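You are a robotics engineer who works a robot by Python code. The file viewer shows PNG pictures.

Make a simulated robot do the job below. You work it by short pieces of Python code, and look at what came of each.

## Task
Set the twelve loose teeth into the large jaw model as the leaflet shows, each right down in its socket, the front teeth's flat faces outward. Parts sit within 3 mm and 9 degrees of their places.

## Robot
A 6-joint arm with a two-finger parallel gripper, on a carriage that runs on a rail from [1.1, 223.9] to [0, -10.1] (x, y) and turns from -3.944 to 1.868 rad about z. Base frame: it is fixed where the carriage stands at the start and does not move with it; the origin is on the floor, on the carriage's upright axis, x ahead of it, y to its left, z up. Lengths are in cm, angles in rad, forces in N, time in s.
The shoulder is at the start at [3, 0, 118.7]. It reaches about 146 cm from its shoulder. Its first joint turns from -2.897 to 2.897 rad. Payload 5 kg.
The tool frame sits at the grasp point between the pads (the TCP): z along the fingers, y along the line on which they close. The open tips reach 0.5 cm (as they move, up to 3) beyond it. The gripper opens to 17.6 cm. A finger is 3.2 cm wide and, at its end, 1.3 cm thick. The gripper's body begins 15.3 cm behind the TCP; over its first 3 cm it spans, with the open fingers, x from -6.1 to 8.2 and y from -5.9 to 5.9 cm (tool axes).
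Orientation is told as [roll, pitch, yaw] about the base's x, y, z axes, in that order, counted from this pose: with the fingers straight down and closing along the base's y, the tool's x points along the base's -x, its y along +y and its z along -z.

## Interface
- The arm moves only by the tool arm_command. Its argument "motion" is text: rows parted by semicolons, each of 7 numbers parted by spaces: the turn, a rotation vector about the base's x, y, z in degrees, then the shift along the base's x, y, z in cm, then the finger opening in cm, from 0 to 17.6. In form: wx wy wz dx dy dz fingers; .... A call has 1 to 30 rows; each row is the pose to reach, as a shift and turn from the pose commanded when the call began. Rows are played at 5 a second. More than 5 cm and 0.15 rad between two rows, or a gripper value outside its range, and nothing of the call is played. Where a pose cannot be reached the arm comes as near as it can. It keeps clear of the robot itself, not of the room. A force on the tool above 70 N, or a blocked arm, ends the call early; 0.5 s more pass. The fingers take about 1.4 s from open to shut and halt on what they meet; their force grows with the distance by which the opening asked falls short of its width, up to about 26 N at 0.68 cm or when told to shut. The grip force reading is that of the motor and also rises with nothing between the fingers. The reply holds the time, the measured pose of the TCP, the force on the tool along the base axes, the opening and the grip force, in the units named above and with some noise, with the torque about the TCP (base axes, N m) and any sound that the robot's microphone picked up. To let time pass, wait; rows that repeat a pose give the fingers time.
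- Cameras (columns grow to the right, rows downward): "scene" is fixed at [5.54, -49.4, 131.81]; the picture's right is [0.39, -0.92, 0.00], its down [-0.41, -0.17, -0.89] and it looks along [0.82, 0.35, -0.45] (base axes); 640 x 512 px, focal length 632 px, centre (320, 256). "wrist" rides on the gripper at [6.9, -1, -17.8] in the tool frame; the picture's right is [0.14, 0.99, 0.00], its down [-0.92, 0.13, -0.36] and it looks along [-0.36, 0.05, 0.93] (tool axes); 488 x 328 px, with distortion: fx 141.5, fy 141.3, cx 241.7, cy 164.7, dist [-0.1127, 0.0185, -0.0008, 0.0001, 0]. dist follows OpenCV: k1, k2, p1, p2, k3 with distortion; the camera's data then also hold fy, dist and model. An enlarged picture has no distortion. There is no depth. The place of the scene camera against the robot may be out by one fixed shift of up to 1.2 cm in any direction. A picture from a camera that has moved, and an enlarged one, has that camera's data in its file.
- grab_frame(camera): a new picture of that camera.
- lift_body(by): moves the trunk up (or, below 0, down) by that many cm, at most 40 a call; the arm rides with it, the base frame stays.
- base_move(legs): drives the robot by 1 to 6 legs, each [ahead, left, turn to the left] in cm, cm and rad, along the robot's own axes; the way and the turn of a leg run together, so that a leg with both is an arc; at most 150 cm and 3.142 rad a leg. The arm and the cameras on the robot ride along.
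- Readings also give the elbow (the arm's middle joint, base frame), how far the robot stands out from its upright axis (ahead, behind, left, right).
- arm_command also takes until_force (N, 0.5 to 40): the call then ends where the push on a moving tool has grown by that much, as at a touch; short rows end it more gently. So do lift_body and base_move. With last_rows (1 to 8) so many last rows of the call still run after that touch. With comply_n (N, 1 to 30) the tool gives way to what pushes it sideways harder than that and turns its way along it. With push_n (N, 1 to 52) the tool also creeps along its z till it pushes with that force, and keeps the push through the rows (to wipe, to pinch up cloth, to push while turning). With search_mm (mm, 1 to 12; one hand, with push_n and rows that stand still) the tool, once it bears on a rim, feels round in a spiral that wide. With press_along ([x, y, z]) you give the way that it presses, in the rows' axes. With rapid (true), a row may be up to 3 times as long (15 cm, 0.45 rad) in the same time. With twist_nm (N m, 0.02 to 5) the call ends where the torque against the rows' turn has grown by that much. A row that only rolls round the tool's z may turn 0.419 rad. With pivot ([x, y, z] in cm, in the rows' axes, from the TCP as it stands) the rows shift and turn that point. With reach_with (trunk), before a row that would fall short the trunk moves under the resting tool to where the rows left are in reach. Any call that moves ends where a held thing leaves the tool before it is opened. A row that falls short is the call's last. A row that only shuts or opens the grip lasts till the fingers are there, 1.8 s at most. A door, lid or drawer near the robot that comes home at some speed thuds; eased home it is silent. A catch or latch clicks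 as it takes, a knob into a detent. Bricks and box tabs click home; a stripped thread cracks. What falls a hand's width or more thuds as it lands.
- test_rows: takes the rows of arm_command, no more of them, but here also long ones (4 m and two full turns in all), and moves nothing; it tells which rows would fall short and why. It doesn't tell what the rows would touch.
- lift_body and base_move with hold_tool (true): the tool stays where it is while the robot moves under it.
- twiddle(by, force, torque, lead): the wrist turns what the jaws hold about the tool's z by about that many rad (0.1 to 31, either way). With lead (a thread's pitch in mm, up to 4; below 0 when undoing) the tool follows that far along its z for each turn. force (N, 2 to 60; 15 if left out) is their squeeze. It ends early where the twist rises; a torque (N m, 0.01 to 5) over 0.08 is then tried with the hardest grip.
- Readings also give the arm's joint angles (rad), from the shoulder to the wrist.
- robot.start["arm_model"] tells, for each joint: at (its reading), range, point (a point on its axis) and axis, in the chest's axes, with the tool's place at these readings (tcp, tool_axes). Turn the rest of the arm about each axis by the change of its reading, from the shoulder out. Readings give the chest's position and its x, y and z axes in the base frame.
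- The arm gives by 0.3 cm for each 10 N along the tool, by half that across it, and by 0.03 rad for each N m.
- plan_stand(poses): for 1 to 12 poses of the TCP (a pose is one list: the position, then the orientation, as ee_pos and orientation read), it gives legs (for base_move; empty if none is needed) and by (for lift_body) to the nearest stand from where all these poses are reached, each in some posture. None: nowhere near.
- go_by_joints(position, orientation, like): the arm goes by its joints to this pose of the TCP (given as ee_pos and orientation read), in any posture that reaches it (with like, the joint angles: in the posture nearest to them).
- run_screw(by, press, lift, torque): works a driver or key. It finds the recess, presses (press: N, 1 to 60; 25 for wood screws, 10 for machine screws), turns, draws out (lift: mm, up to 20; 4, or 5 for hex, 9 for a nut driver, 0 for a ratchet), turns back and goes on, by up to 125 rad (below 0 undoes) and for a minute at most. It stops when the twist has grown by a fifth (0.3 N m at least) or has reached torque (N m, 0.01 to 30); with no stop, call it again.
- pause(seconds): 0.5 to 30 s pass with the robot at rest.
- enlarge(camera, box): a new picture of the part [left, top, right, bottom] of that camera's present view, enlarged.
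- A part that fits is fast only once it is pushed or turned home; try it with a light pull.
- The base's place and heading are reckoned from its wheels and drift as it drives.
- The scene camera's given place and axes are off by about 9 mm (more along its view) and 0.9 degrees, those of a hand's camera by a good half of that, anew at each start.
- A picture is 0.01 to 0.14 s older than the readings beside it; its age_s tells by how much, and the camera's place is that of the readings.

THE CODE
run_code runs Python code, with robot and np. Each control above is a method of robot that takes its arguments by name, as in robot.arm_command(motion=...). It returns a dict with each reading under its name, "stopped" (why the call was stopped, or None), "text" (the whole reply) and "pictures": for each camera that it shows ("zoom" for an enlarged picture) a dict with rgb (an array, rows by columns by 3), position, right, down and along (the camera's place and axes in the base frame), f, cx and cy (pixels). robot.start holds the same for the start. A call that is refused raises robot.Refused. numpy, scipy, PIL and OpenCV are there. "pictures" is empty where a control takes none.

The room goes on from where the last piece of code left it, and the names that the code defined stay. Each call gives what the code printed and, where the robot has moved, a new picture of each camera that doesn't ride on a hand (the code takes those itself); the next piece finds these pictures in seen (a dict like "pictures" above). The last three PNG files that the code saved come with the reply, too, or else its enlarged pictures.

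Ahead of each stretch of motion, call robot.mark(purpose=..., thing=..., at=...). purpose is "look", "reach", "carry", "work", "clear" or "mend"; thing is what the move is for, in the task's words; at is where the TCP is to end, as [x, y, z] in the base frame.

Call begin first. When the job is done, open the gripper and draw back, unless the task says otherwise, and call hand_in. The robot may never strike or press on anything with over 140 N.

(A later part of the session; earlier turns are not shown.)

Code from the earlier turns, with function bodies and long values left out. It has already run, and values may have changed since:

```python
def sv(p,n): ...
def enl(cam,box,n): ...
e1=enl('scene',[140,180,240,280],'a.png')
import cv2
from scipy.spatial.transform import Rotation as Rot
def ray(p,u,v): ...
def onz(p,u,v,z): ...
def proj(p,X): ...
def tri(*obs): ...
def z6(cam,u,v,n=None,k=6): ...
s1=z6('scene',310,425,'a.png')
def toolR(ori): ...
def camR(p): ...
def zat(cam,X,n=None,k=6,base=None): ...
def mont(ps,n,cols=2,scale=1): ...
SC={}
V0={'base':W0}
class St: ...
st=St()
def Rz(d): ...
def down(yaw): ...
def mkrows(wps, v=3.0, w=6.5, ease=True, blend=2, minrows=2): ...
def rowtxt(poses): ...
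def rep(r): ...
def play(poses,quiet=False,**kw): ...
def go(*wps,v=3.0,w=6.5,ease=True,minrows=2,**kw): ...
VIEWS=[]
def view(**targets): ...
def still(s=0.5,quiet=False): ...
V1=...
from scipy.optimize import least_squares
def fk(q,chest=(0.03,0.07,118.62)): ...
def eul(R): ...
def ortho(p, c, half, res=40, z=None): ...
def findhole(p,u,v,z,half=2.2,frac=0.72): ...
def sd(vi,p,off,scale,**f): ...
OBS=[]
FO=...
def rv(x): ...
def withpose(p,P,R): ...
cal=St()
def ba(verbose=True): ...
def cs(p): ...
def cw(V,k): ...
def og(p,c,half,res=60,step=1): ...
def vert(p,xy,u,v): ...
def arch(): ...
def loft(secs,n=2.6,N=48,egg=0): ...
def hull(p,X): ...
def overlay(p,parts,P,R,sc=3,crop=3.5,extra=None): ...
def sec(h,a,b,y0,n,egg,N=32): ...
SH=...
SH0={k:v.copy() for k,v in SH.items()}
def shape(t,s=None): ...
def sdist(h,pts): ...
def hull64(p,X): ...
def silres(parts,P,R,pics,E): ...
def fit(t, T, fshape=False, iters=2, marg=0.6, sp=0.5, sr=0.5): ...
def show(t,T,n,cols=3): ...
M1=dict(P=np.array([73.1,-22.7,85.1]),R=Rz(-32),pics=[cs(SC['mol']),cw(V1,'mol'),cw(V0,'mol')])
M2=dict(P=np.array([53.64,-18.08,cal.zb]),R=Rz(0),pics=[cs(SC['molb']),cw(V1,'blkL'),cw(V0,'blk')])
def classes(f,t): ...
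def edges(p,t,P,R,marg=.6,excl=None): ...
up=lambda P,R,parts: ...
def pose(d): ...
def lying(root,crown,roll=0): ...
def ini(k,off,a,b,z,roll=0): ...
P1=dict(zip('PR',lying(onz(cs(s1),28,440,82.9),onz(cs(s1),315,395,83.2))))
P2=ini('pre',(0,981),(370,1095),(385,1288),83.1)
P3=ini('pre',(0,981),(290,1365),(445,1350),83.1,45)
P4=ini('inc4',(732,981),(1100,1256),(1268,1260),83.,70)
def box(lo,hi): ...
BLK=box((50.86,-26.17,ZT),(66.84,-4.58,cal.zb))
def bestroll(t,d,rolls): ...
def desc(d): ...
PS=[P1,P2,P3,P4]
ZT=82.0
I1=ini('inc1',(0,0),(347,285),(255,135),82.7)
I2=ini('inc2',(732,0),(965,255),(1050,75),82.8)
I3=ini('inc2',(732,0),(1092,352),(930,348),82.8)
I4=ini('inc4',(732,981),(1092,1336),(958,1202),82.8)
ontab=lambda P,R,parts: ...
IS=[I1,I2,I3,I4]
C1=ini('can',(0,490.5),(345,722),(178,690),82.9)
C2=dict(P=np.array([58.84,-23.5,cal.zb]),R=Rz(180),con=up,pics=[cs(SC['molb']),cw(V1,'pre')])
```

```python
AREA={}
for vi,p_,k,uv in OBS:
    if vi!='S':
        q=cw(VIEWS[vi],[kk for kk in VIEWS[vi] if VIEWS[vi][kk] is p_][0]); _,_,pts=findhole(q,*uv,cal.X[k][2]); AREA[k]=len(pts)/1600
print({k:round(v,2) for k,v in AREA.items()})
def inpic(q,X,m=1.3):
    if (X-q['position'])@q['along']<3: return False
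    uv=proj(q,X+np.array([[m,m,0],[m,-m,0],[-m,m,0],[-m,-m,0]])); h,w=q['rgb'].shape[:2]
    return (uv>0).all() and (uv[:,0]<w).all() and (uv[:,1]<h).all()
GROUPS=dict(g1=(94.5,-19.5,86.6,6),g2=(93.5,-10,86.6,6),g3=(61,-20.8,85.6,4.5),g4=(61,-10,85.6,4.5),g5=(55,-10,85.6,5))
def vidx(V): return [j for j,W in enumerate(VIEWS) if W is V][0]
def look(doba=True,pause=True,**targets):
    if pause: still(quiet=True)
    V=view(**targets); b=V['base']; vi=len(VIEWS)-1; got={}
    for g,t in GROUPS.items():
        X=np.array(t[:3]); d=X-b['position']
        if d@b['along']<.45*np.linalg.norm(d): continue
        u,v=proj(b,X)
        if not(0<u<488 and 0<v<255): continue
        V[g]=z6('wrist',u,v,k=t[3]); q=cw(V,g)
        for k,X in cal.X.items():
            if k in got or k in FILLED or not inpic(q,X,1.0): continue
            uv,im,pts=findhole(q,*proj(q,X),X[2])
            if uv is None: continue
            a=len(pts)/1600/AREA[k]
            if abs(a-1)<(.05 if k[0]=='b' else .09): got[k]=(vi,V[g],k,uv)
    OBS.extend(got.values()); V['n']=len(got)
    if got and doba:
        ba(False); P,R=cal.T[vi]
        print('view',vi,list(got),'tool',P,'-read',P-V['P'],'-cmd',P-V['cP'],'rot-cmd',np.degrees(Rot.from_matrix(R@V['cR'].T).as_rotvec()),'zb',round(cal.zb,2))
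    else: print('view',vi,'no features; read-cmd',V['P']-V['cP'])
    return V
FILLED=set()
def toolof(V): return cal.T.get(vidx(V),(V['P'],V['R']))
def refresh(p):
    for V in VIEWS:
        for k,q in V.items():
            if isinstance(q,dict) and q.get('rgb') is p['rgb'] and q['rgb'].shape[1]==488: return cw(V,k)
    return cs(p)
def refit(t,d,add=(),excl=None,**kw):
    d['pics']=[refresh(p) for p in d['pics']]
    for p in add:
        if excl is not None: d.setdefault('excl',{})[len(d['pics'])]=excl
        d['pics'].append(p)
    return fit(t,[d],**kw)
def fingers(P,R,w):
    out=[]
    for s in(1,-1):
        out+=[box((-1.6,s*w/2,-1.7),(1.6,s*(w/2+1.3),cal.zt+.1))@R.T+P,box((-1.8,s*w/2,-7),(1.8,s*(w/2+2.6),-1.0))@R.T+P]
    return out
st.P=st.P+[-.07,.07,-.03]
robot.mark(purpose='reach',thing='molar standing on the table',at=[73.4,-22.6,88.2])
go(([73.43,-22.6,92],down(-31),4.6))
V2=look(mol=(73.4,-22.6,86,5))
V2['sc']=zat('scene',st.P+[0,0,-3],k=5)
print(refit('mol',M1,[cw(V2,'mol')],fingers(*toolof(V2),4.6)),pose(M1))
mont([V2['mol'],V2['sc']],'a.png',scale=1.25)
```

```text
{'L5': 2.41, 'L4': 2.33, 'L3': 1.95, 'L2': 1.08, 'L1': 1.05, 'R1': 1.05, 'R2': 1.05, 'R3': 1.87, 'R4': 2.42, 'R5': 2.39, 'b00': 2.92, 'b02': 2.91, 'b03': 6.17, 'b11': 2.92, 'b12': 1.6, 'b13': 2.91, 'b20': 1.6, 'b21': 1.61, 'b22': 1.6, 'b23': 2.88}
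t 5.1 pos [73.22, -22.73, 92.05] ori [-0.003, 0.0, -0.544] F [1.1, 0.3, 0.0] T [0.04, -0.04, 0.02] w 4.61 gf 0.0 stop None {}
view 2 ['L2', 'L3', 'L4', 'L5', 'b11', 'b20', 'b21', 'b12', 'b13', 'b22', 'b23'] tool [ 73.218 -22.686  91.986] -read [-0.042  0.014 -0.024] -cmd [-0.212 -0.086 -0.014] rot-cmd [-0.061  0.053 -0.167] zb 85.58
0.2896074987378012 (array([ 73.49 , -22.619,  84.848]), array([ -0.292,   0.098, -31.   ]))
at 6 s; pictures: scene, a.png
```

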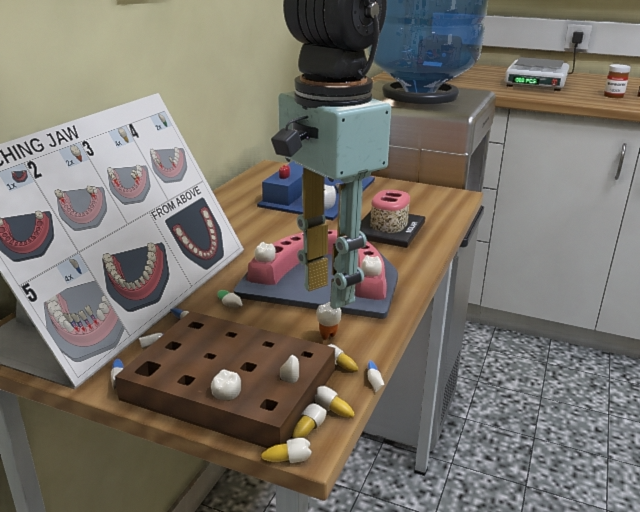

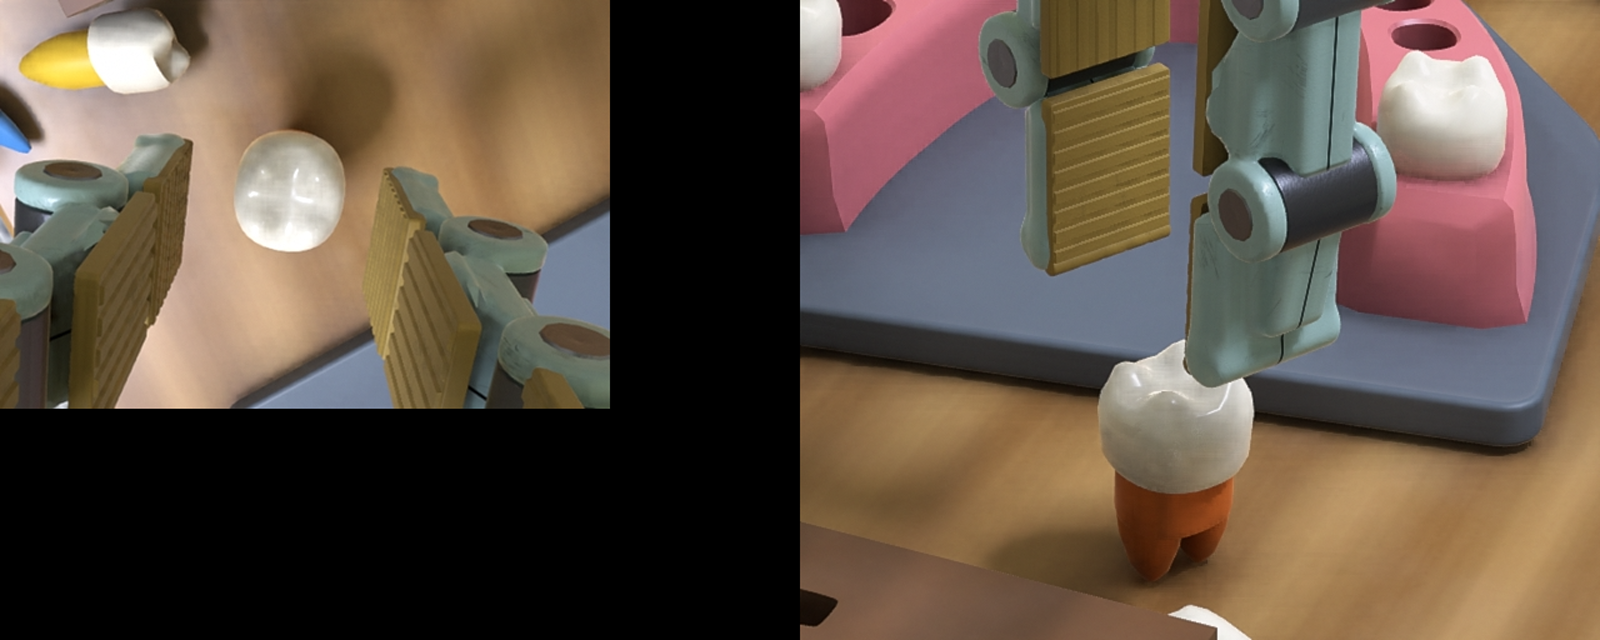

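```python
FO+=[(2,'w',V2['mol'],1,-1,192/1.25,141/1.25),(2,'w',V2['mol'],-1,-1,184/1.25,258/1.25),(2,'w',V2['mol'],1,1,384/1.25,169/1.25),(2,'w',V2['mol'],-1,1,363/1.25,288/1.25),(2,'s',V2['sc'],1,1,253/1.25,274/1.25),(2,'s',V2['sc'],-1,1,370/1.25,232/1.25)]
ba(False); print(cal.HP,cal.zt,cal.zb,cal.zj); refit('mol',M1); print(pose(M1))
def sync(V): st.P,st.R=[a.copy() for a in toolof(V)]
def grip(g,n=1): return play([(st.P,st.R,g)]*n)
def socket(name):
    o,f,s,ss,ff,_=arch(); ss=np.r_[ss,ss[4]+A6[0],ss[4]+A7[0]]; ff=np.r_[ff,ff[4]+A6[1],ff[4]+A7[1]]
    from scipy.interpolate import CubicSpline
    pts=np.stack([np.r_[-ss[::-1],ss],np.r_[ff[::-1],ff]],1); L=np.r_[0,np.cumsum(np.linalg.norm(np.diff(pts,axis=0),axis=1))]
    i=int(name[1]); j=6+i if name[0]=='L' else 7-i
    t=CubicSpline(L,pts)(L[j],1); t/=np.linalg.norm(t); out=-t[1]*s+t[0]*f
    y=np.r_[out,0]; z=np.array([0,0,1.])
    return np.r_[o+pts[j,0]*s+pts[j,1]*f,cal.zj],np.stack([np.cross(y,z),y,z],1)
A6=[.94,-2.79];A7=[1.65,-6.2]
L7=dict(P=socket('L7')[0],R=socket('L7')[1],con=up,pics=[cs(SC['jawL']),cw(V1,'jawL'),cw(V0,'jaw')]);R7=dict(P=socket('R7')[0],R=socket('R7')[1],con=up,pics=[cs(SC['jawR']),cw(V1,'jawR'),cw(V0,'jaw')])
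o,f,s,ss,ff,_=arch()
for d in(L7,R7): print(fit('mol',[d],iters=3),pose(d),abs((d['P'][:2]-o)@s)-ss[4],(d['P'][:2]-o)@f-ff[4])
for n in('L6','R6'): P,R=socket(n); print(n,P,np.degrees(np.arctan2(R[1,0],R[0,0])))
sync(V2)
G=M1['P']+[0,0,.4+cal.zt+.05]
go((G,down(-31),4.0),v=1.5,until_force=6)
grip(2.4)
```

```text
[  6.374  -0.449 -17.572] 2.845144805199986 85.59362290229645 86.66537432286609
(array([ 73.503, -22.628,  84.86 ]), array([ -0.259,   0.062, -30.849]))
1.1028480333696447 (array([83.318, -7.712, 86.882]), array([ 3.986, 20.74 , 10.568])) 1.5496719718307146 -6.6515169618065535
0.8542592558209239 (array([ 85.833, -24.443,  86.869]), array([  -7.283,  -20.551, -159.812])) 1.4854931709589225 -6.627621164685264
L6 [87.227 -7.747 86.665] -6.38640535677714
R6 [ 89.548 -23.339  86.665] -156.67585693955942
t 7.6 pos [73.77, -22.45, 88.03] ori [0.0, 0.002, -0.536] F [0.4, 0.3, 0.1] T [0.0, 0.03, -0.02] w 4.01 gf 0.0 stop None {}
t 8.5 pos [73.79, -22.45, 88.02] ori [0.0, 0.002, -0.536] F [0.0, -0.9, 0.3] T [-0.04, -0.01, -0.01] w 3.13 gf 25.4 stop None {'mean force': [-0.07, 0.15, 0.0]}
at 9 s; pictures: scene
```

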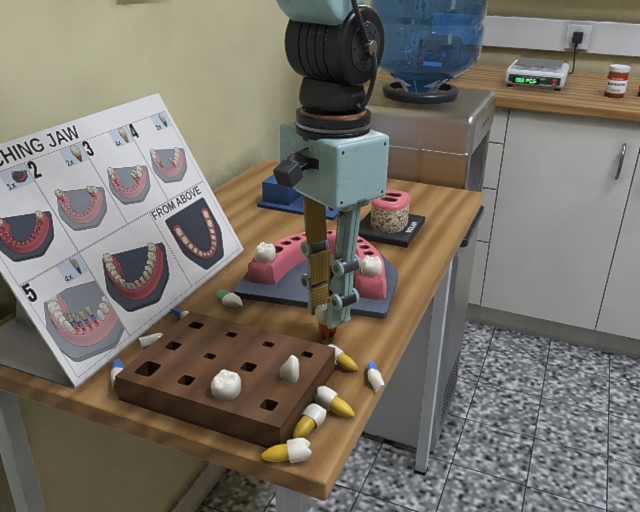

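```python
P2_,R2_=toolof(V2); st.P=st.P+(V2['cP']-P2_); st.R=st.R@R2_.T@V2['cR']
LOG=[]
_play=play
def play(poses,quiet=False,**kw):
    a=(st.P.copy(),st.R.copy(),st.g); r=_play(poses,quiet,**kw); LOG.append((a,poses,kw,{k:v for k,v in r.items() if k!='pictures'}))
    if not quiet: print('   err',np.array(r['ee_pos'])-poses[-1][0],'q',r['joint angles'])
    return r
def fit(t,T,fshape=False,iters=2,marg=.6,sp=.5,sr=.5):
    for it in range(iters):
        for d in T: d['E']=[edges(p,t,d['P'],d['R'],marg if it==0 else min(marg,.35),excl=(d.get('excl') or {}).get(i)) for i,p in enumerate(d['pics'])]
        sg=np.r_[.3,.3,.4,.1,.4,.1,np.full(23,.12)]
        if t in('mol','pre'): sg[[3,5]]=1e-3; sg[16:21]=1e-3
        c=4. if it==0 else 1.5
        def res(x):
            s=SH[t]+x[6*len(T):] if fshape else SH[t]; parts=shape(t,s); out=[(s-SH0[t])/sg*2] if fshape else []
            for i,d in enumerate(T):
                y=x[6*i:6*i+6]; P=d['P']+y[:3]; R=rv(y[3:])@d['R']; e=silres(parts,P,R,d['pics'],d['E'])
                out+=[np.sign(e)*c*np.sqrt(np.log1p((e/c)**2)),y[:3]/sp,y[3:]/sr]
                if d.get('con'): out.append(np.atleast_1d(d['con'](P,R,parts)))
            return np.concatenate(out)
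        n=6*len(T)+(29 if fshape else 0)
        def jac(x):
            r0=res(x); return np.stack([(res(x+1e-3*np.eye(n)[i])-r0)/1e-3 for i in range(n)],1)
        s=least_squares(res,np.zeros(n),jac,max_nfev=30)
        if fshape: SH[t]=SH[t]+s.x[6*len(T):]
        for i,d in enumerate(T): d['P']=d['P']+s.x[6*i:6*i+3]; d['R']=rv(s.x[6*i+3:6*i+6])@d['R']
    return round(float(s.cost/len(s.fun)),3)
for n,d in(('L7',L7),('R7',R7)):
    d['P'],d['R']=socket(n); print(fit('mol',[d],iters=3),pose(d),abs((d['P'][:2]-o)@s)-ss[4],(d['P'][:2]-o)@f-ff[4])
show('mol',[L7,R7],'c.png')
SP_,SR_=socket('L6')
robot.mark(purpose='carry',thing='molar',at=(SP_+[0,0,3.2]).tolist())
H=SP_+[.2,.0,3.2+3.0+1.0]
go((st.P+[0.5,.5,4],None,None),(st.P*[1,1,0]+[4,4,95.8],down(-25),None),(H*[1,1,0]+[-.5,-2,96.2],down(-7.5),None),(H,down(-6.4),None))
V3=look(t=(*(H-[0,0,4]),5))
V3['sc']=zat('scene',st.P+[0,0,-4],k=6)
Pt,Rt=toolof(V3)
d=dict(P=Pt+Rt@[.15,0,3.17],R=Rz(-6.4),pics=[cs(V3['sc']),cw(V3,'t')],excl={0:fingers(Pt,Rt,3.1)[2:],1:fingers(Pt,Rt,3.1)})
print(fit('mol',[d],iters=3),pose(d)); show('mol',[d],'b.png',2)
mont([V3['t'],V3['sc']],'a.png',scale=1.25)
```

```text
0.816 (array([83.694, -7.661, 86.66 ]), array([-0.148, -0.043,  2.689])) 1.5453297129649508 -6.271642165174018
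0.751 (array([ 86.186, -24.43 ,  86.656]), array([  -0.078,    0.087, -164.692])) 1.5244264816277928 -6.2762609037406545
t 11.3 pos [87.46, -7.78, 93.95] ori [-0.005, 0.002, -0.112] F [0.1, -0.5, 0.1] T [-0.04, 0.02, -0.01] w 3.13 gf 25.2 stop None {}
   err [ 0.033 -0.033  0.085] q [0.089, 0.82, 0.0, 1.606, -0.005, 0.717, 0.026]
view 3 ['R4', 'R5', 'L3', 'L4'] tool [87.465 -7.788 93.934] -read [-0.015  0.022  0.004] -cmd [ 0.038 -0.042  0.069] rot-cmd [-0.259  0.148 -0.042] zb 85.6
0.511 (array([87.296, -7.848, 90.654]), array([-3.339,  0.357, -8.691]))
at 12 s; pictures: scene, c.png, b.png, a.png
```

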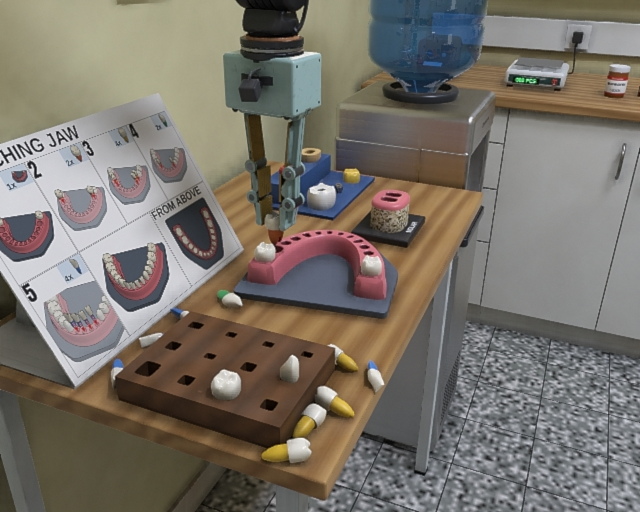

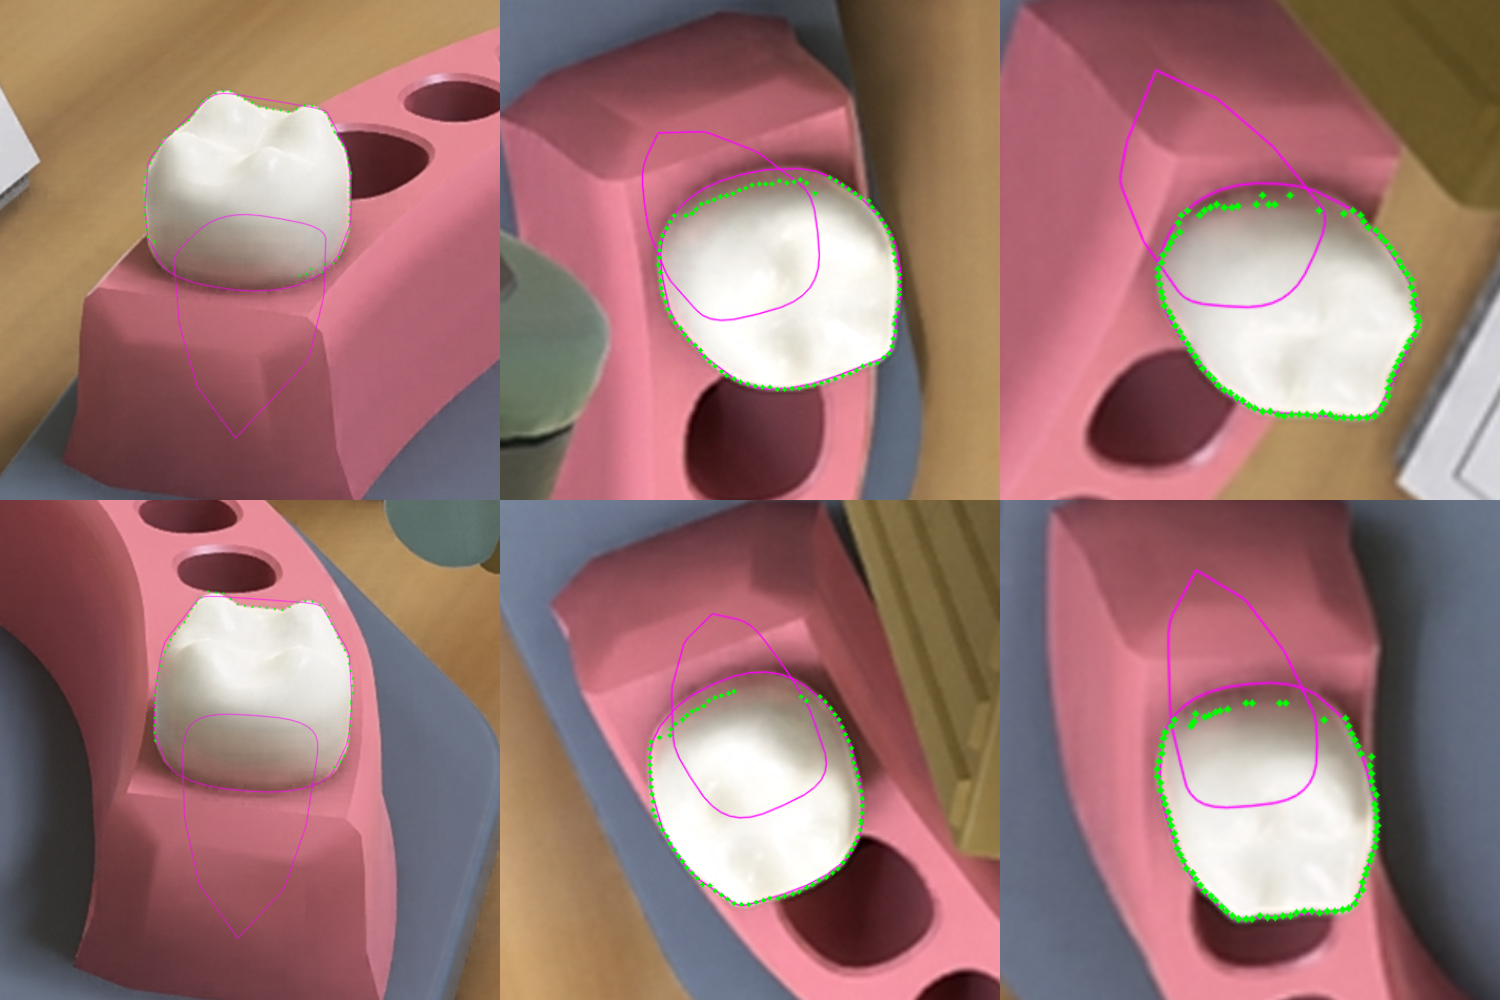

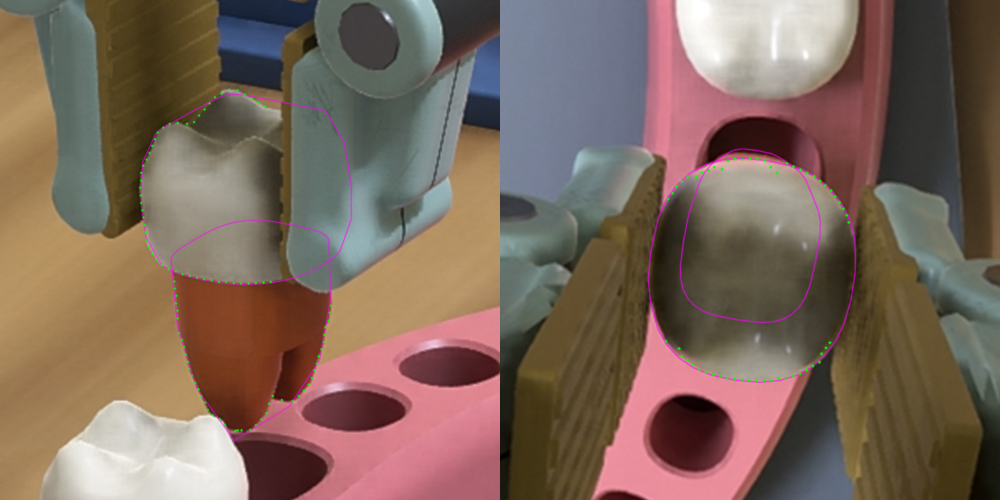

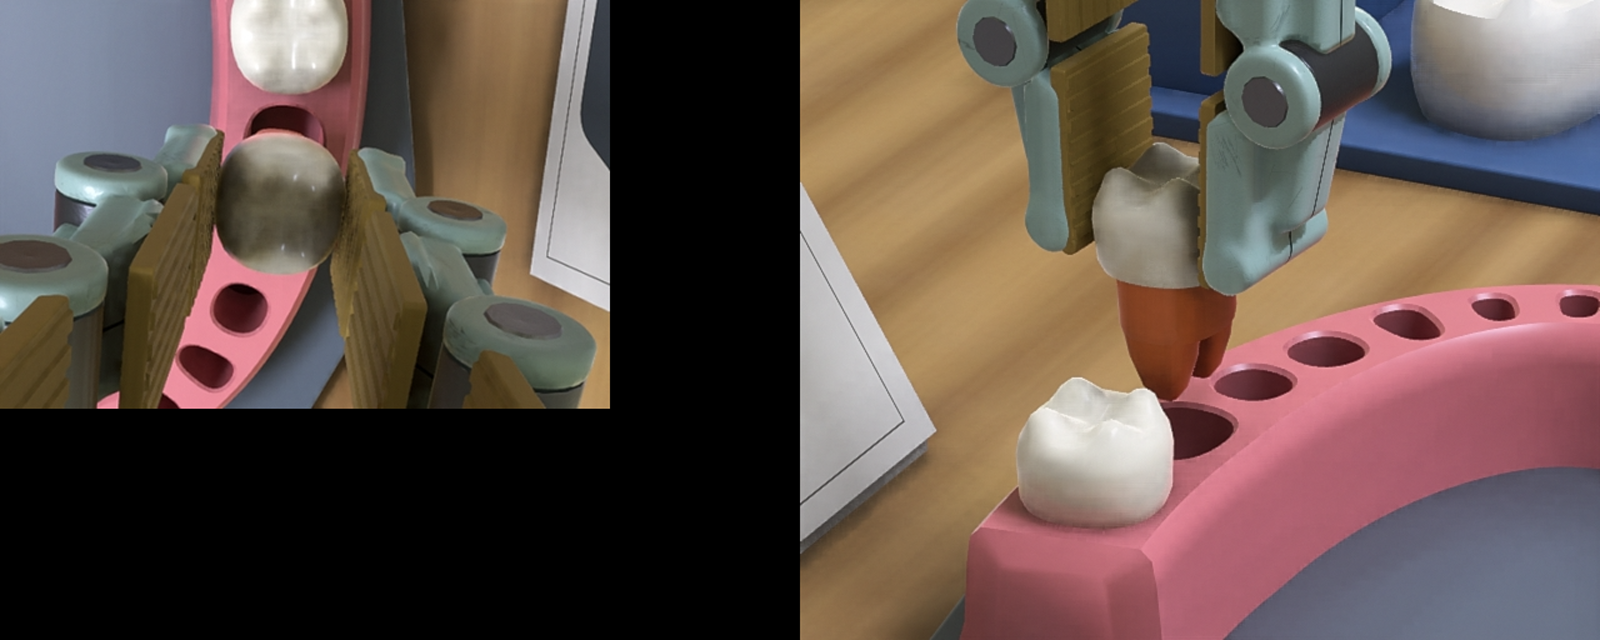

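```python
A7=[1.535,-6.274]
V3['R6']=zat('wrist',socket('R6')[0])
def outl(p,n,a,b,nn=3,egg=0):
    P,R=socket(n); return overlay(p,[sec(0,a,b,0,nn,egg)],P,R,crop=2.2)
mont([outl(cw(V3,'t'),'L6',1.47,1.3),outl(cw(V1,'jawL'),'L6',1.47,1.3),outl(cs(SC['jawL']),'L6',1.47,1.3),outl(cw(V3,'R6'),'R6',1.47,1.3),outl(cw(V1,'jawR'),'R6',1.47,1.3),outl(cw(V3,'t'),'L4',.98,.98,2.4)],'a.png',3)
for n in('L6','R6'): P,R=socket(n); print(n,P,np.degrees(np.arctan2(R[1,0],R[0,0])))
```

```text
L6 [87.253 -7.795 86.665] -5.894725781538817
R6 [ 89.572 -23.381  86.665] -157.1817892224056
at 12 s; pictures: a.png
```

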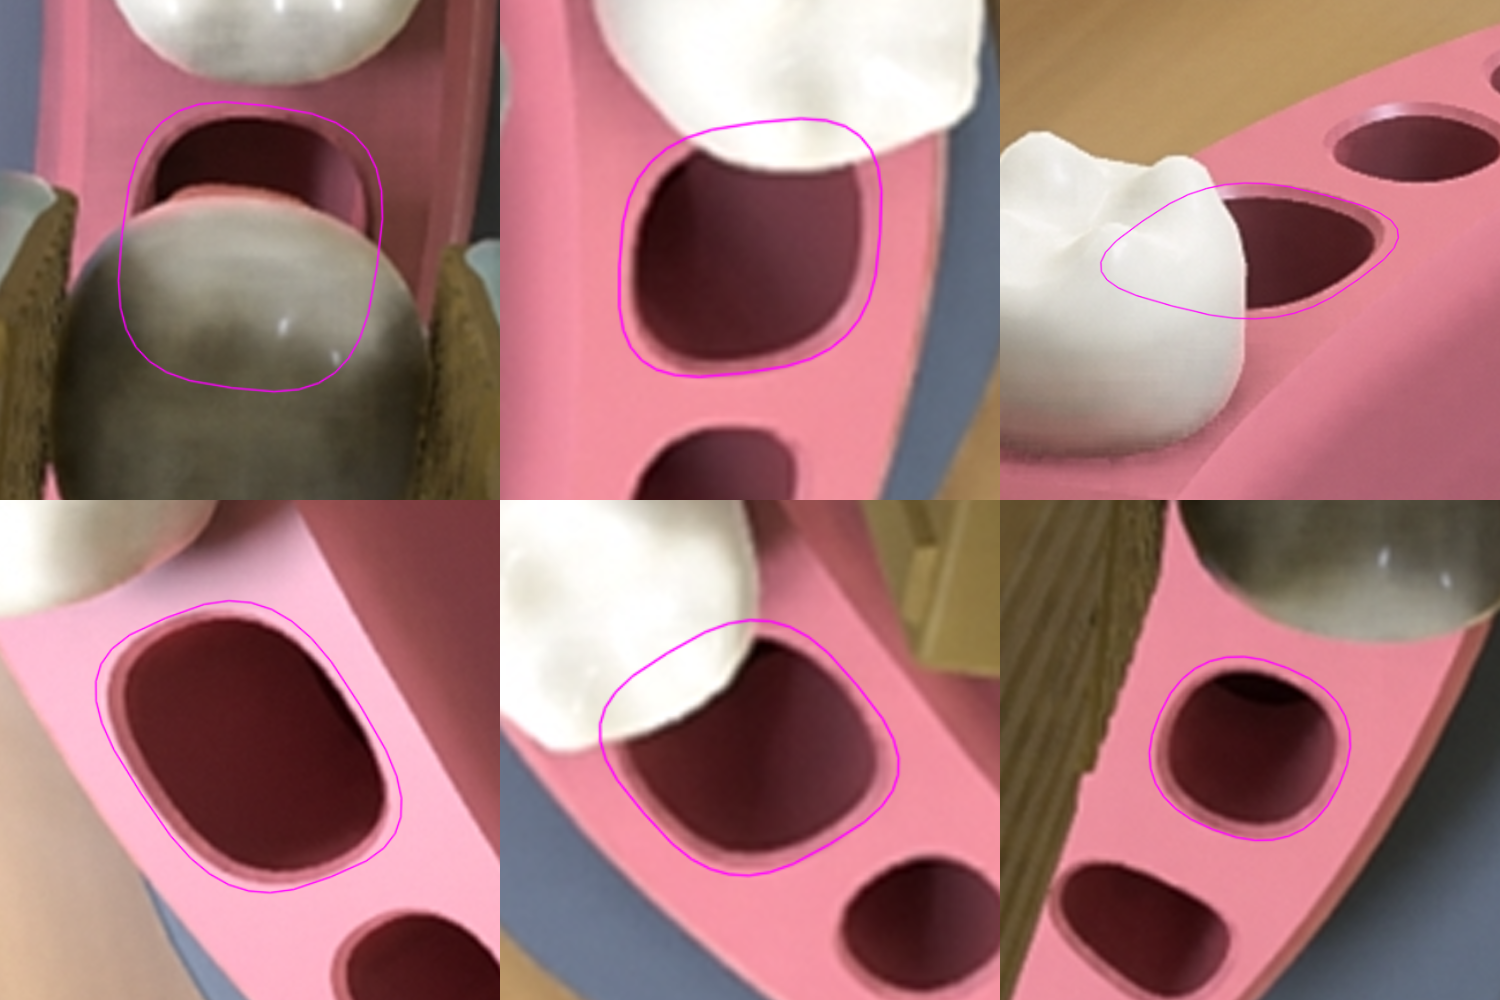

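```python
def inhand(d,V):
    Pt,Rt=toolof(V); return Rt.T@(d['P']-Pt),Rt.T@d['R']
def toolfor(ih,P,R):
    Rt=R@ih[1].T; return P-Rt@ih[0],Rt
ih=inhand(d,V3); SP_,SR_=socket('L6'); SR_=SR_@Rz(-1)
Pg,Rg=toolfor(ih,SP_,SR_)
r=go((Pg+[0,0,2.8],Rg,None),(Pg+[0,0,1.9],Rg,None),v=1,until_force=5)
```

```text
t 13.2 pos [87.44, -7.92, 91.81] ori [0.053, -0.004, -0.084] F [0.3, 0.4, -0.4] T [-0.02, 0.01, -0.03] w 3.13 gf 24.9 stop None {}
   err [ 0.063 -0.002 -0.036] q [0.113, 0.84, 0.0, 1.618, 0.084, 0.681, -0.094]
at 13 s; pictures: scene
```

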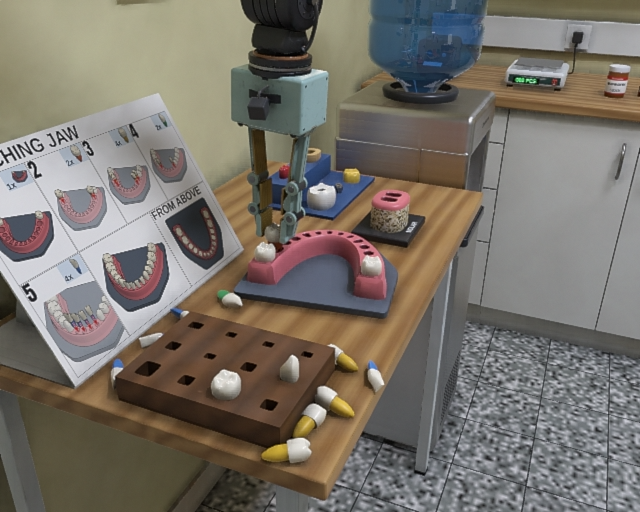

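```python
r=go((Pg+[-.03,0,-.25],Rg,None),v=.3,until_force=8,ease=False); print(Pg)
sv(zat('scene',SP_+[0,0,1]),'a.png')
```

```text
t 15.1 pos [87.28, -7.86, 89.89] ori [0.053, -0.004, -0.084] F [-0.5, 0.3, 6.8] T [0.0, 0.13, -0.02] w 3.13 gf 25.3 stop None {}
   err [-0.067  0.058  0.194] q [0.113, 0.862, 0.0, 1.62, 0.086, 0.658, -0.098]
[87.377 -7.918 89.946]
at 15 s; pictures: scene, a.png
```

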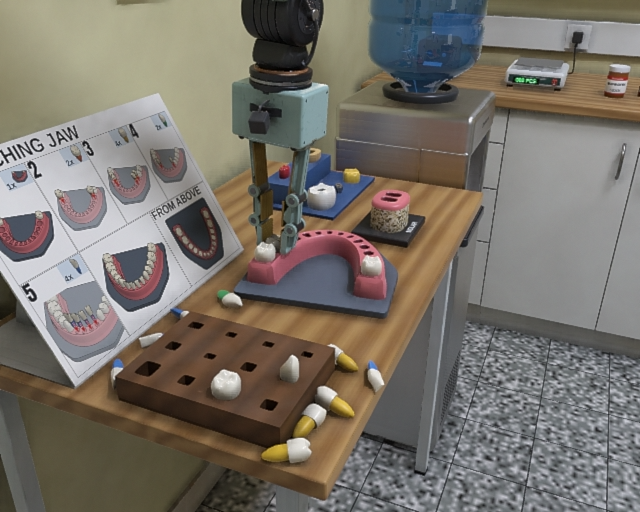

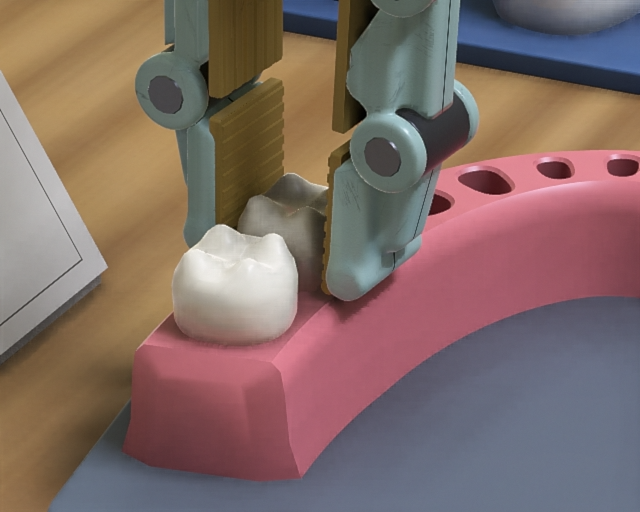

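```python
robot.mark(purpose='clear',thing='molar',at=(st.P+[0,0,4]).tolist())
grip(4.4)
robot.mark(purpose='reach',thing='molar in the block',at=[53.7,-18.1,88.9])
refit('mol',M2); print(pose(M2))
G=np.r_[M2['P'][:2],cal.zb+3.35]
go((st.P+[0,-.15,3.5],None,None),([83,-10,96],down(-3),4.6),([58,-17,95],down(0),None),(G+[0,0,3.2],down(0),None))
V4=look(t=(53.7,-18.1,86,5),pre=(55,-28,83,4.5),L6=(87,-8,87),inc1=(55,-2,83))
print(refit('mol',M2,[cw(V4,'t')],fingers(*toolof(V4),4.6)),pose(M2))
V4['sc']=zat('scene',SP_+[0,0,1])
d=dict(P=SP_.copy(),R=SR_.copy(),pics=[cs(V4['sc'])],con=lambda P,R,parts:np.r_[R[:2,2]/.02,(P-SP_)[:2]/.02]); print(fit('mol',[d],marg=.3),pose(d))
mont([V4['t'],V4['pre'],V4['sc'],V4['base']],'a.png')
```

```text
t 16.5 pos [87.28, -7.85, 89.89] ori [0.052, -0.007, -0.083] F [0.0, -0.2, -0.1] T [-0.01, 0.0, -0.03] w 4.4 gf 0.1 stop None {'mean force': [0.24, -0.1, -0.06]}
   err [-0.067  0.068  0.194] q [0.113, 0.86, 0.0, 1.623, 0.086, 0.654, -0.099]
(array([ 53.735, -18.095,  85.555]), array([0.046, 0.102, 1.076]))
t 20.1 pos [53.7, -18.02, 92.11] ori [0.001, -0.002, 0.004] F [0.3, -0.2, 0.2] T [0.04, 0.07, 0.0] w 4.4 gf 0.0 stop None {}
   err [-0.035  0.075 -0.037] q [0.344, 0.583, 0.0, 2.346, 0.012, 0.211, -0.358]
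view 4 ['b11', 'b21', 'b03'] tool [ 53.762 -18.071  92.107] -read [ 0.022 -0.041  0.017] -cmd [ 0.026  0.024 -0.039] rot-cmd [-0.05   0.17   0.175] zb 85.57
0.151 (array([ 53.716, -18.065,  85.522]), array([0.052, 0.108, 0.788]))
0.659 (array([87.25 , -7.792, 86.623]), array([-0.389, -0.224, -5.737]))
at 21 s; pictures: scene, a.png
```

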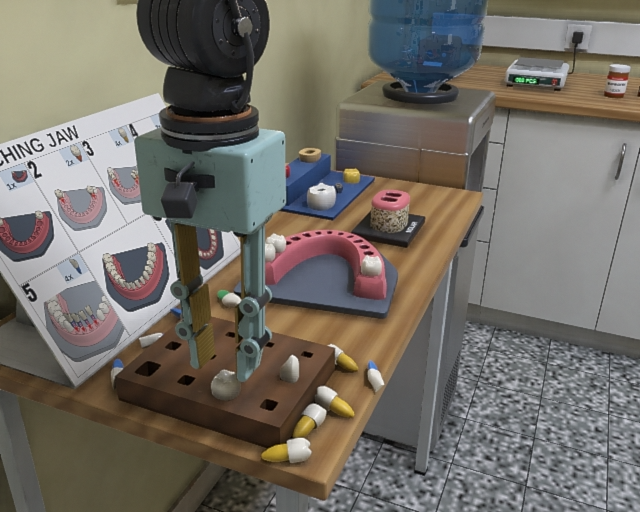

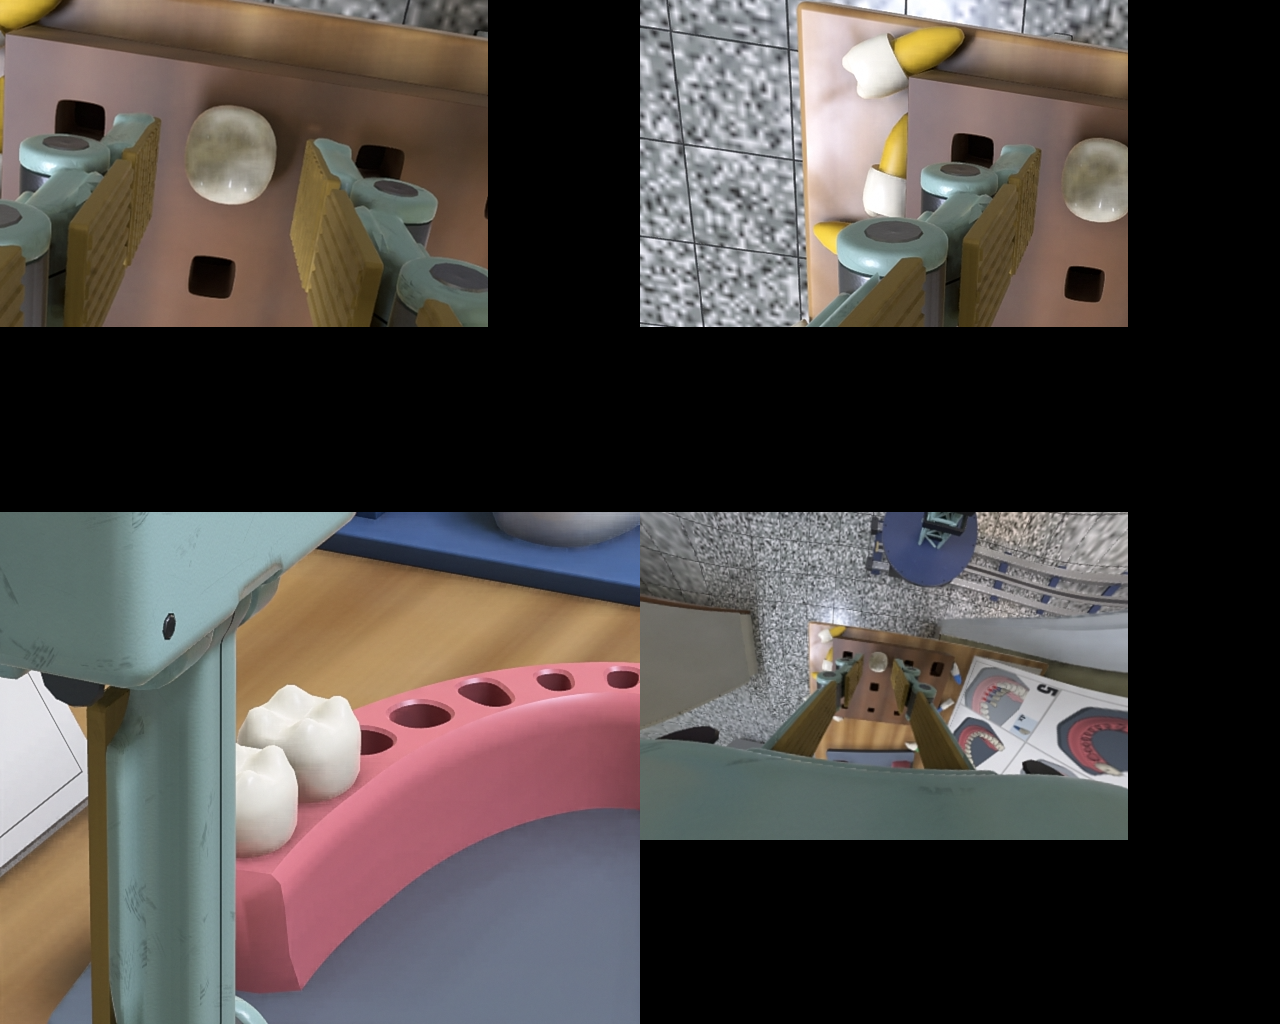

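```python
G=np.r_[M2['P'][:2],cal.zb+3.35]
go((G,down(.5),4.0),v=1.5); grip(2.4)
SP_,SR_=socket('R6'); SR_=SR_@Rz(180)
robot.mark(purpose='carry',thing='molar',at=(SP_+[0,0,3.35]).tolist())
H=SP_+[0,0,3.35+3.7]
go((G+[0,0,4],None,None),(G+[2,0,6],None,None),([82,-22.3,96.3],down(21),None),(H*[1,1,0]+[-1,0,96],down(23),None),(H,down(23),None))
V5=look(t=(*(H-[0,0,4]),5),can=(76,-5,83),L6=(87,-8,87))
V5['sc']=zat('scene',st.P+[0,0,-4],k=6)
Pt,Rt=toolof(V5)
d=dict(P=Pt+Rt@[0,0,3.35],R=Rz(23),pics=[cs(V5['sc']),cw(V5,'t')],excl={1:fingers(Pt,Rt,3.1)})
print(fit('mol',[d],iters=3),pose(d),socket('R6')[0]); show('mol',[d],'b.png',2)
```

```text
t 22.1 pos [53.66, -18.19, 88.99] ori [-0.001, 0.003, 0.013] F [0.4, -0.7, 0.2] T [0.05, 0.03, 0.0] w 4.11 gf 0.1 stop None {}
   err [-0.056 -0.125  0.075] q [0.342, 0.641, 0.0, 2.351, -0.002, 0.154, -0.353]
t 23.2 pos [53.66, -18.19, 88.99] ori [0.001, 0.003, 0.013] F [-1.0, -0.2, -1.0] T [0.0, 0.01, 0.02] w 3.11 gf 25.4 stop None {'mean force': [0.04, -0.13, 0.16]}
   err [-0.056 -0.125  0.075] q [0.342, 0.641, 0.0, 2.351, -0.002, 0.154, -0.353]
t 27.0 pos [89.78, -23.57, 93.57] ori [0.001, 0.003, 0.4] F [0.2, -0.2, -0.6] T [-0.03, -0.04, 0.02] w 3.11 gf 25.2 stop None {}
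   err [ 0.212 -0.194 -0.129] q [0.264, 0.881, 0.0, 1.461, -0.002, 0.801, -0.661]
view 5 ['R3', 'R4', 'L4', 'L5', 'b12', 'b21', 'b22', 'b13', 'b23'] tool [ 89.753 -23.512  93.659] -read [-0.027  0.068  0.039] -cmd [ 0.185 -0.136 -0.039] rot-cmd [-0.009  0.15  -0.093] zb 85.53
0.999 (array([ 89.773, -23.551,  90.223]), array([-1.796, -0.254, 11.945])) [ 89.606 -23.414  86.598]
at 28 s; pictures: scene, b.png
```

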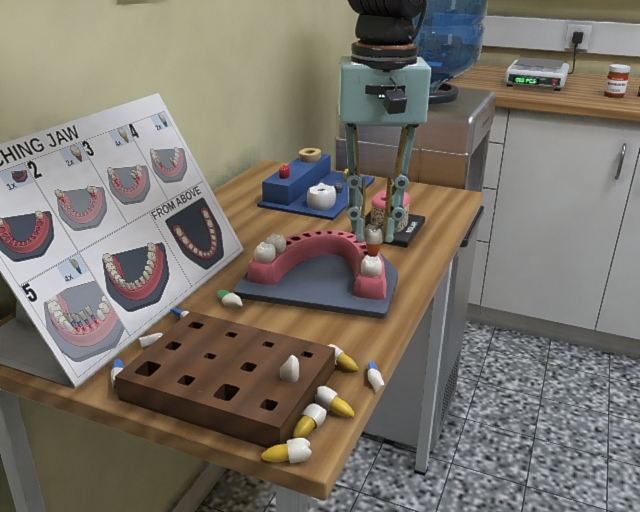

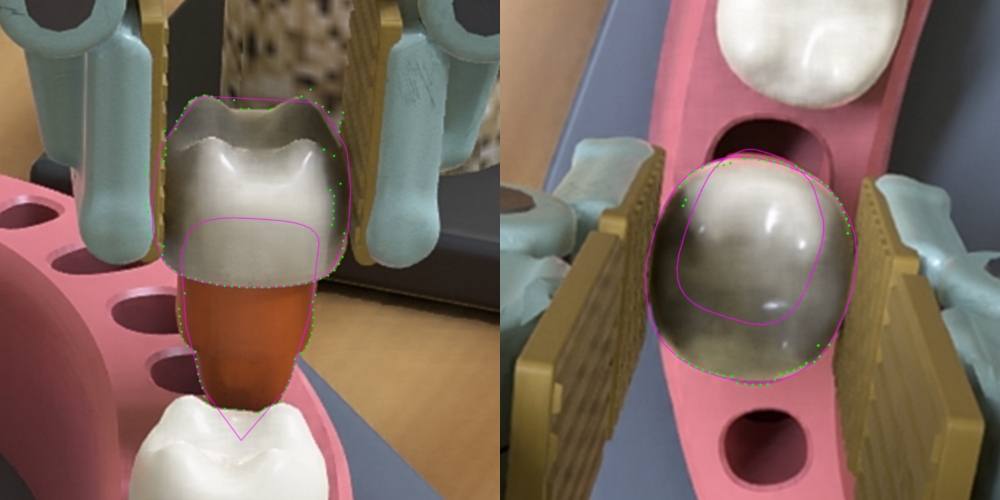

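```python
d['R']=Rz(21.5); d['con']=lambda P,R,parts:(np.degrees(np.arctan2(R[1,0],R[0,0]))-21.5)/.2
print(fit('mol',[d],marg=.25),pose(d))
ih=inhand(d,V5); SP_,SR_=socket('R6'); SR_=SR_@Rz(180)
Pg,Rg=toolfor(ih,SP_,SR_); print(Pg)
c=np.array([-.1,.07,0])
r=go((Pg+c+[0,0,2.8],Rg,None),(Pg+c+[0,0,1.9],Rg,None),v=1,until_force=5)
e=np.array(r['ee_pos'])-Pg; e[2]=0; print(e)
if not r['stopped'] and np.linalg.norm(e)<.3:
    c-=e*.7
    r=go((Pg+c+[0,0,1.5],Rg,None),(Pg+c+[0,0,-.2],Rg,None),v=.3,until_force=8,ease=False)
sv(zat('scene',SP_+[0,0,1]),'a.png')
```

```text
0.671 (array([ 89.769, -23.531,  90.228]), array([ 0.034, -0.603, 21.472]))
[ 89.622 -23.379  90.029]
t 28.8 pos [89.64, -23.4, 91.77] ori [0.001, 0.016, 0.42] F [0.0, 0.1, 0.1] T [-0.02, 0.01, 0.0] w 3.11 gf 25.1 stop None {}
   err [ 0.118 -0.091 -0.159] q [0.26, 0.902, 0.0, 1.457, -0.012, 0.794, -0.672]
[ 0.018 -0.021  0.   ]
t 30.8 pos [89.61, -23.39, 90.18] ori [0.001, 0.011, 0.421] F [-0.2, 1.1, 6.7] T [0.04, -0.09, 0.02] w 3.11 gf 25.1 stop None {}
   err [ 0.1   -0.095  0.351] q [0.26, 0.92, 0.0, 1.464, -0.009, 0.766, -0.675]
at 31 s; pictures: scene, a.png
```

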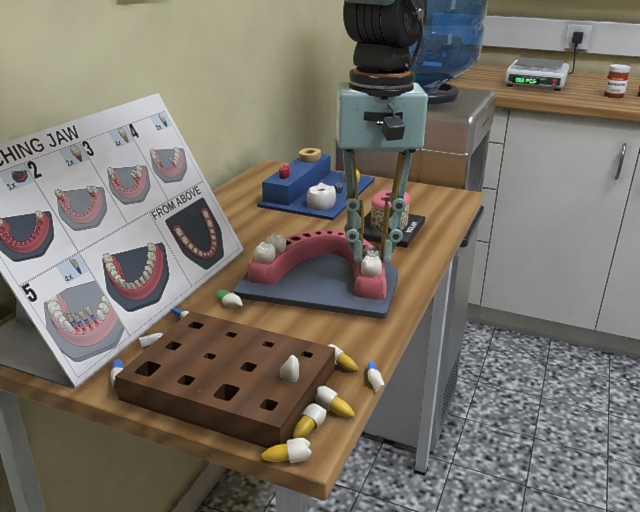

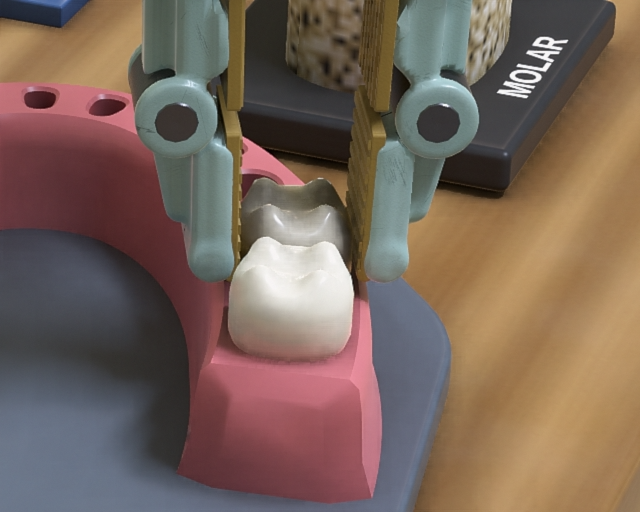

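```python
Pt=np.array(st.last['ee_pos']);Rt=toolR(st.last['orientation'])
g1=cs(zat('scene',Pt+[0,0,4],k=3.5)); g2=cs(zat('scene',Pt+[0,0,20],k=2.5))
def planeview(p,P,ex,ey,xr,yr,res):
    xs=np.arange(*xr,1/res); ys=np.arange(*yr,1/res); A,B=np.meshgrid(xs,ys)
    uv=proj(p,P+A.reshape(-1,1)*ex+B.reshape(-1,1)*ey).reshape(*A.shape,2).astype(np.float32)-.5
    im=cv2.remap(p['rgb'],uv[...,0],uv[...,1],cv2.INTER_CUBIC); ov=im.copy(); stp=1 if res>30 else 2
    for x in range(int(xr[0]),int(xr[1]),stp): c=int((x-xr[0])*res); cv2.line(ov,(c,0),(c,9999),(0,255,255)); [cv2.putText(i,str(x),(c+2,10),0,.4,(255,0,0)) for i in(im,ov)]
    for y in range(int(yr[0]),int(yr[1]),stp): c=int((y-yr[0])*res); cv2.line(ov,(0,c),(9999,c),(0,255,255)); [cv2.putText(i,str(y),(0,c-2),0,.4,(255,0,0)) for i in(im,ov)]
    return cv2.addWeighted(im,.7,ov,.3,0)
mont([planeview(g1,Pt+Rt[:,0]*1.6,-Rt[:,1],Rt[:,2],(-7,7),(-12,5),50),planeview(g2,Pt+Rt[:,0]*0,-Rt[:,1],Rt[:,2],(-14,14),(-40,0),21)],'a.png')
Sn=cs(robot.grab_frame(camera='scene')['pictures']['scene'])
# leaflet and table
print('leaf bottom',tri((cs(e1),594,355),(cw(V1,'leaf'),(744-732)/1.5,(902-490.5)/1.5)))
la=z6('scene',75,380); lb=cw(V1,'inc1')
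print(onz(lb,378/1.5,30/1.5,82.3),onz(lb,374/1.5,480/1.5,82.3),onz(lb,367/1.5,480/1.5,82.0))
print('top corner ray',[onz(Sn,159,93,z) for z in(98,100,102,104)])
print('table',onz(Sn,327,480,ZT),onz(Sn,483,189,ZT),onz(cw(V1,'pre'),160/1.5,(997-981)/1.5,ZT),onz(cw(V1,'pre'),297/1.5,(1470-981)/1.5,ZT))
print('models',[onz(Sn,u,v,ZT) for u,v in[(258,208),(333,220),(408,250),(352,236)]])
mont([og(cw(V1,'blk'),[62,-17,83],18,res=28,step=2)],'b.png',1)
```

```text
leaf bottom (array([92.814,  1.318, 82.339]), [0.02, 0.02])
[50.499  1.533 82.3  ] [63.464  1.477 82.3  ] [63.406  1.416 82.   ]
top corner ray [array([132.329,  45.474,  98.   ]), array([124.78 ,  39.872, 100.   ]), array([117.23 ,  34.271, 102.   ]), array([109.681,  28.669, 104.   ])]
table [ 49.305 -32.261  82.   ] [142.704 -32.453  82.   ] [ 48.99  -32.027  82.   ] [ 62.194 -32.558  82.   ]
models [array([111.751,   8.349,  82.   ]), array([112.354,  -8.072,  82.   ]), array([105.286, -25.382,  82.   ]), array([106.783, -14.111,  82.   ])]
Traceback (most recent call last):
  File "code28", line 20, in <module>
    mont([og(cw(V1,'blk'),[62,-17,83],18,res=28,step=2)],'b.png',1)
             ~~^^^^^^^^^^
  File "code13", line 7, in cw
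    P,R=cal.T.get(i,(V.get('Pf',V['P']),V.get('Rf',V['R']))); return withpose(V[k],P+R@cal.HP,R@cal.HR)
                                                                              ~^^^
KeyError: 'blk'
at 31 s; pictures: a.png
```

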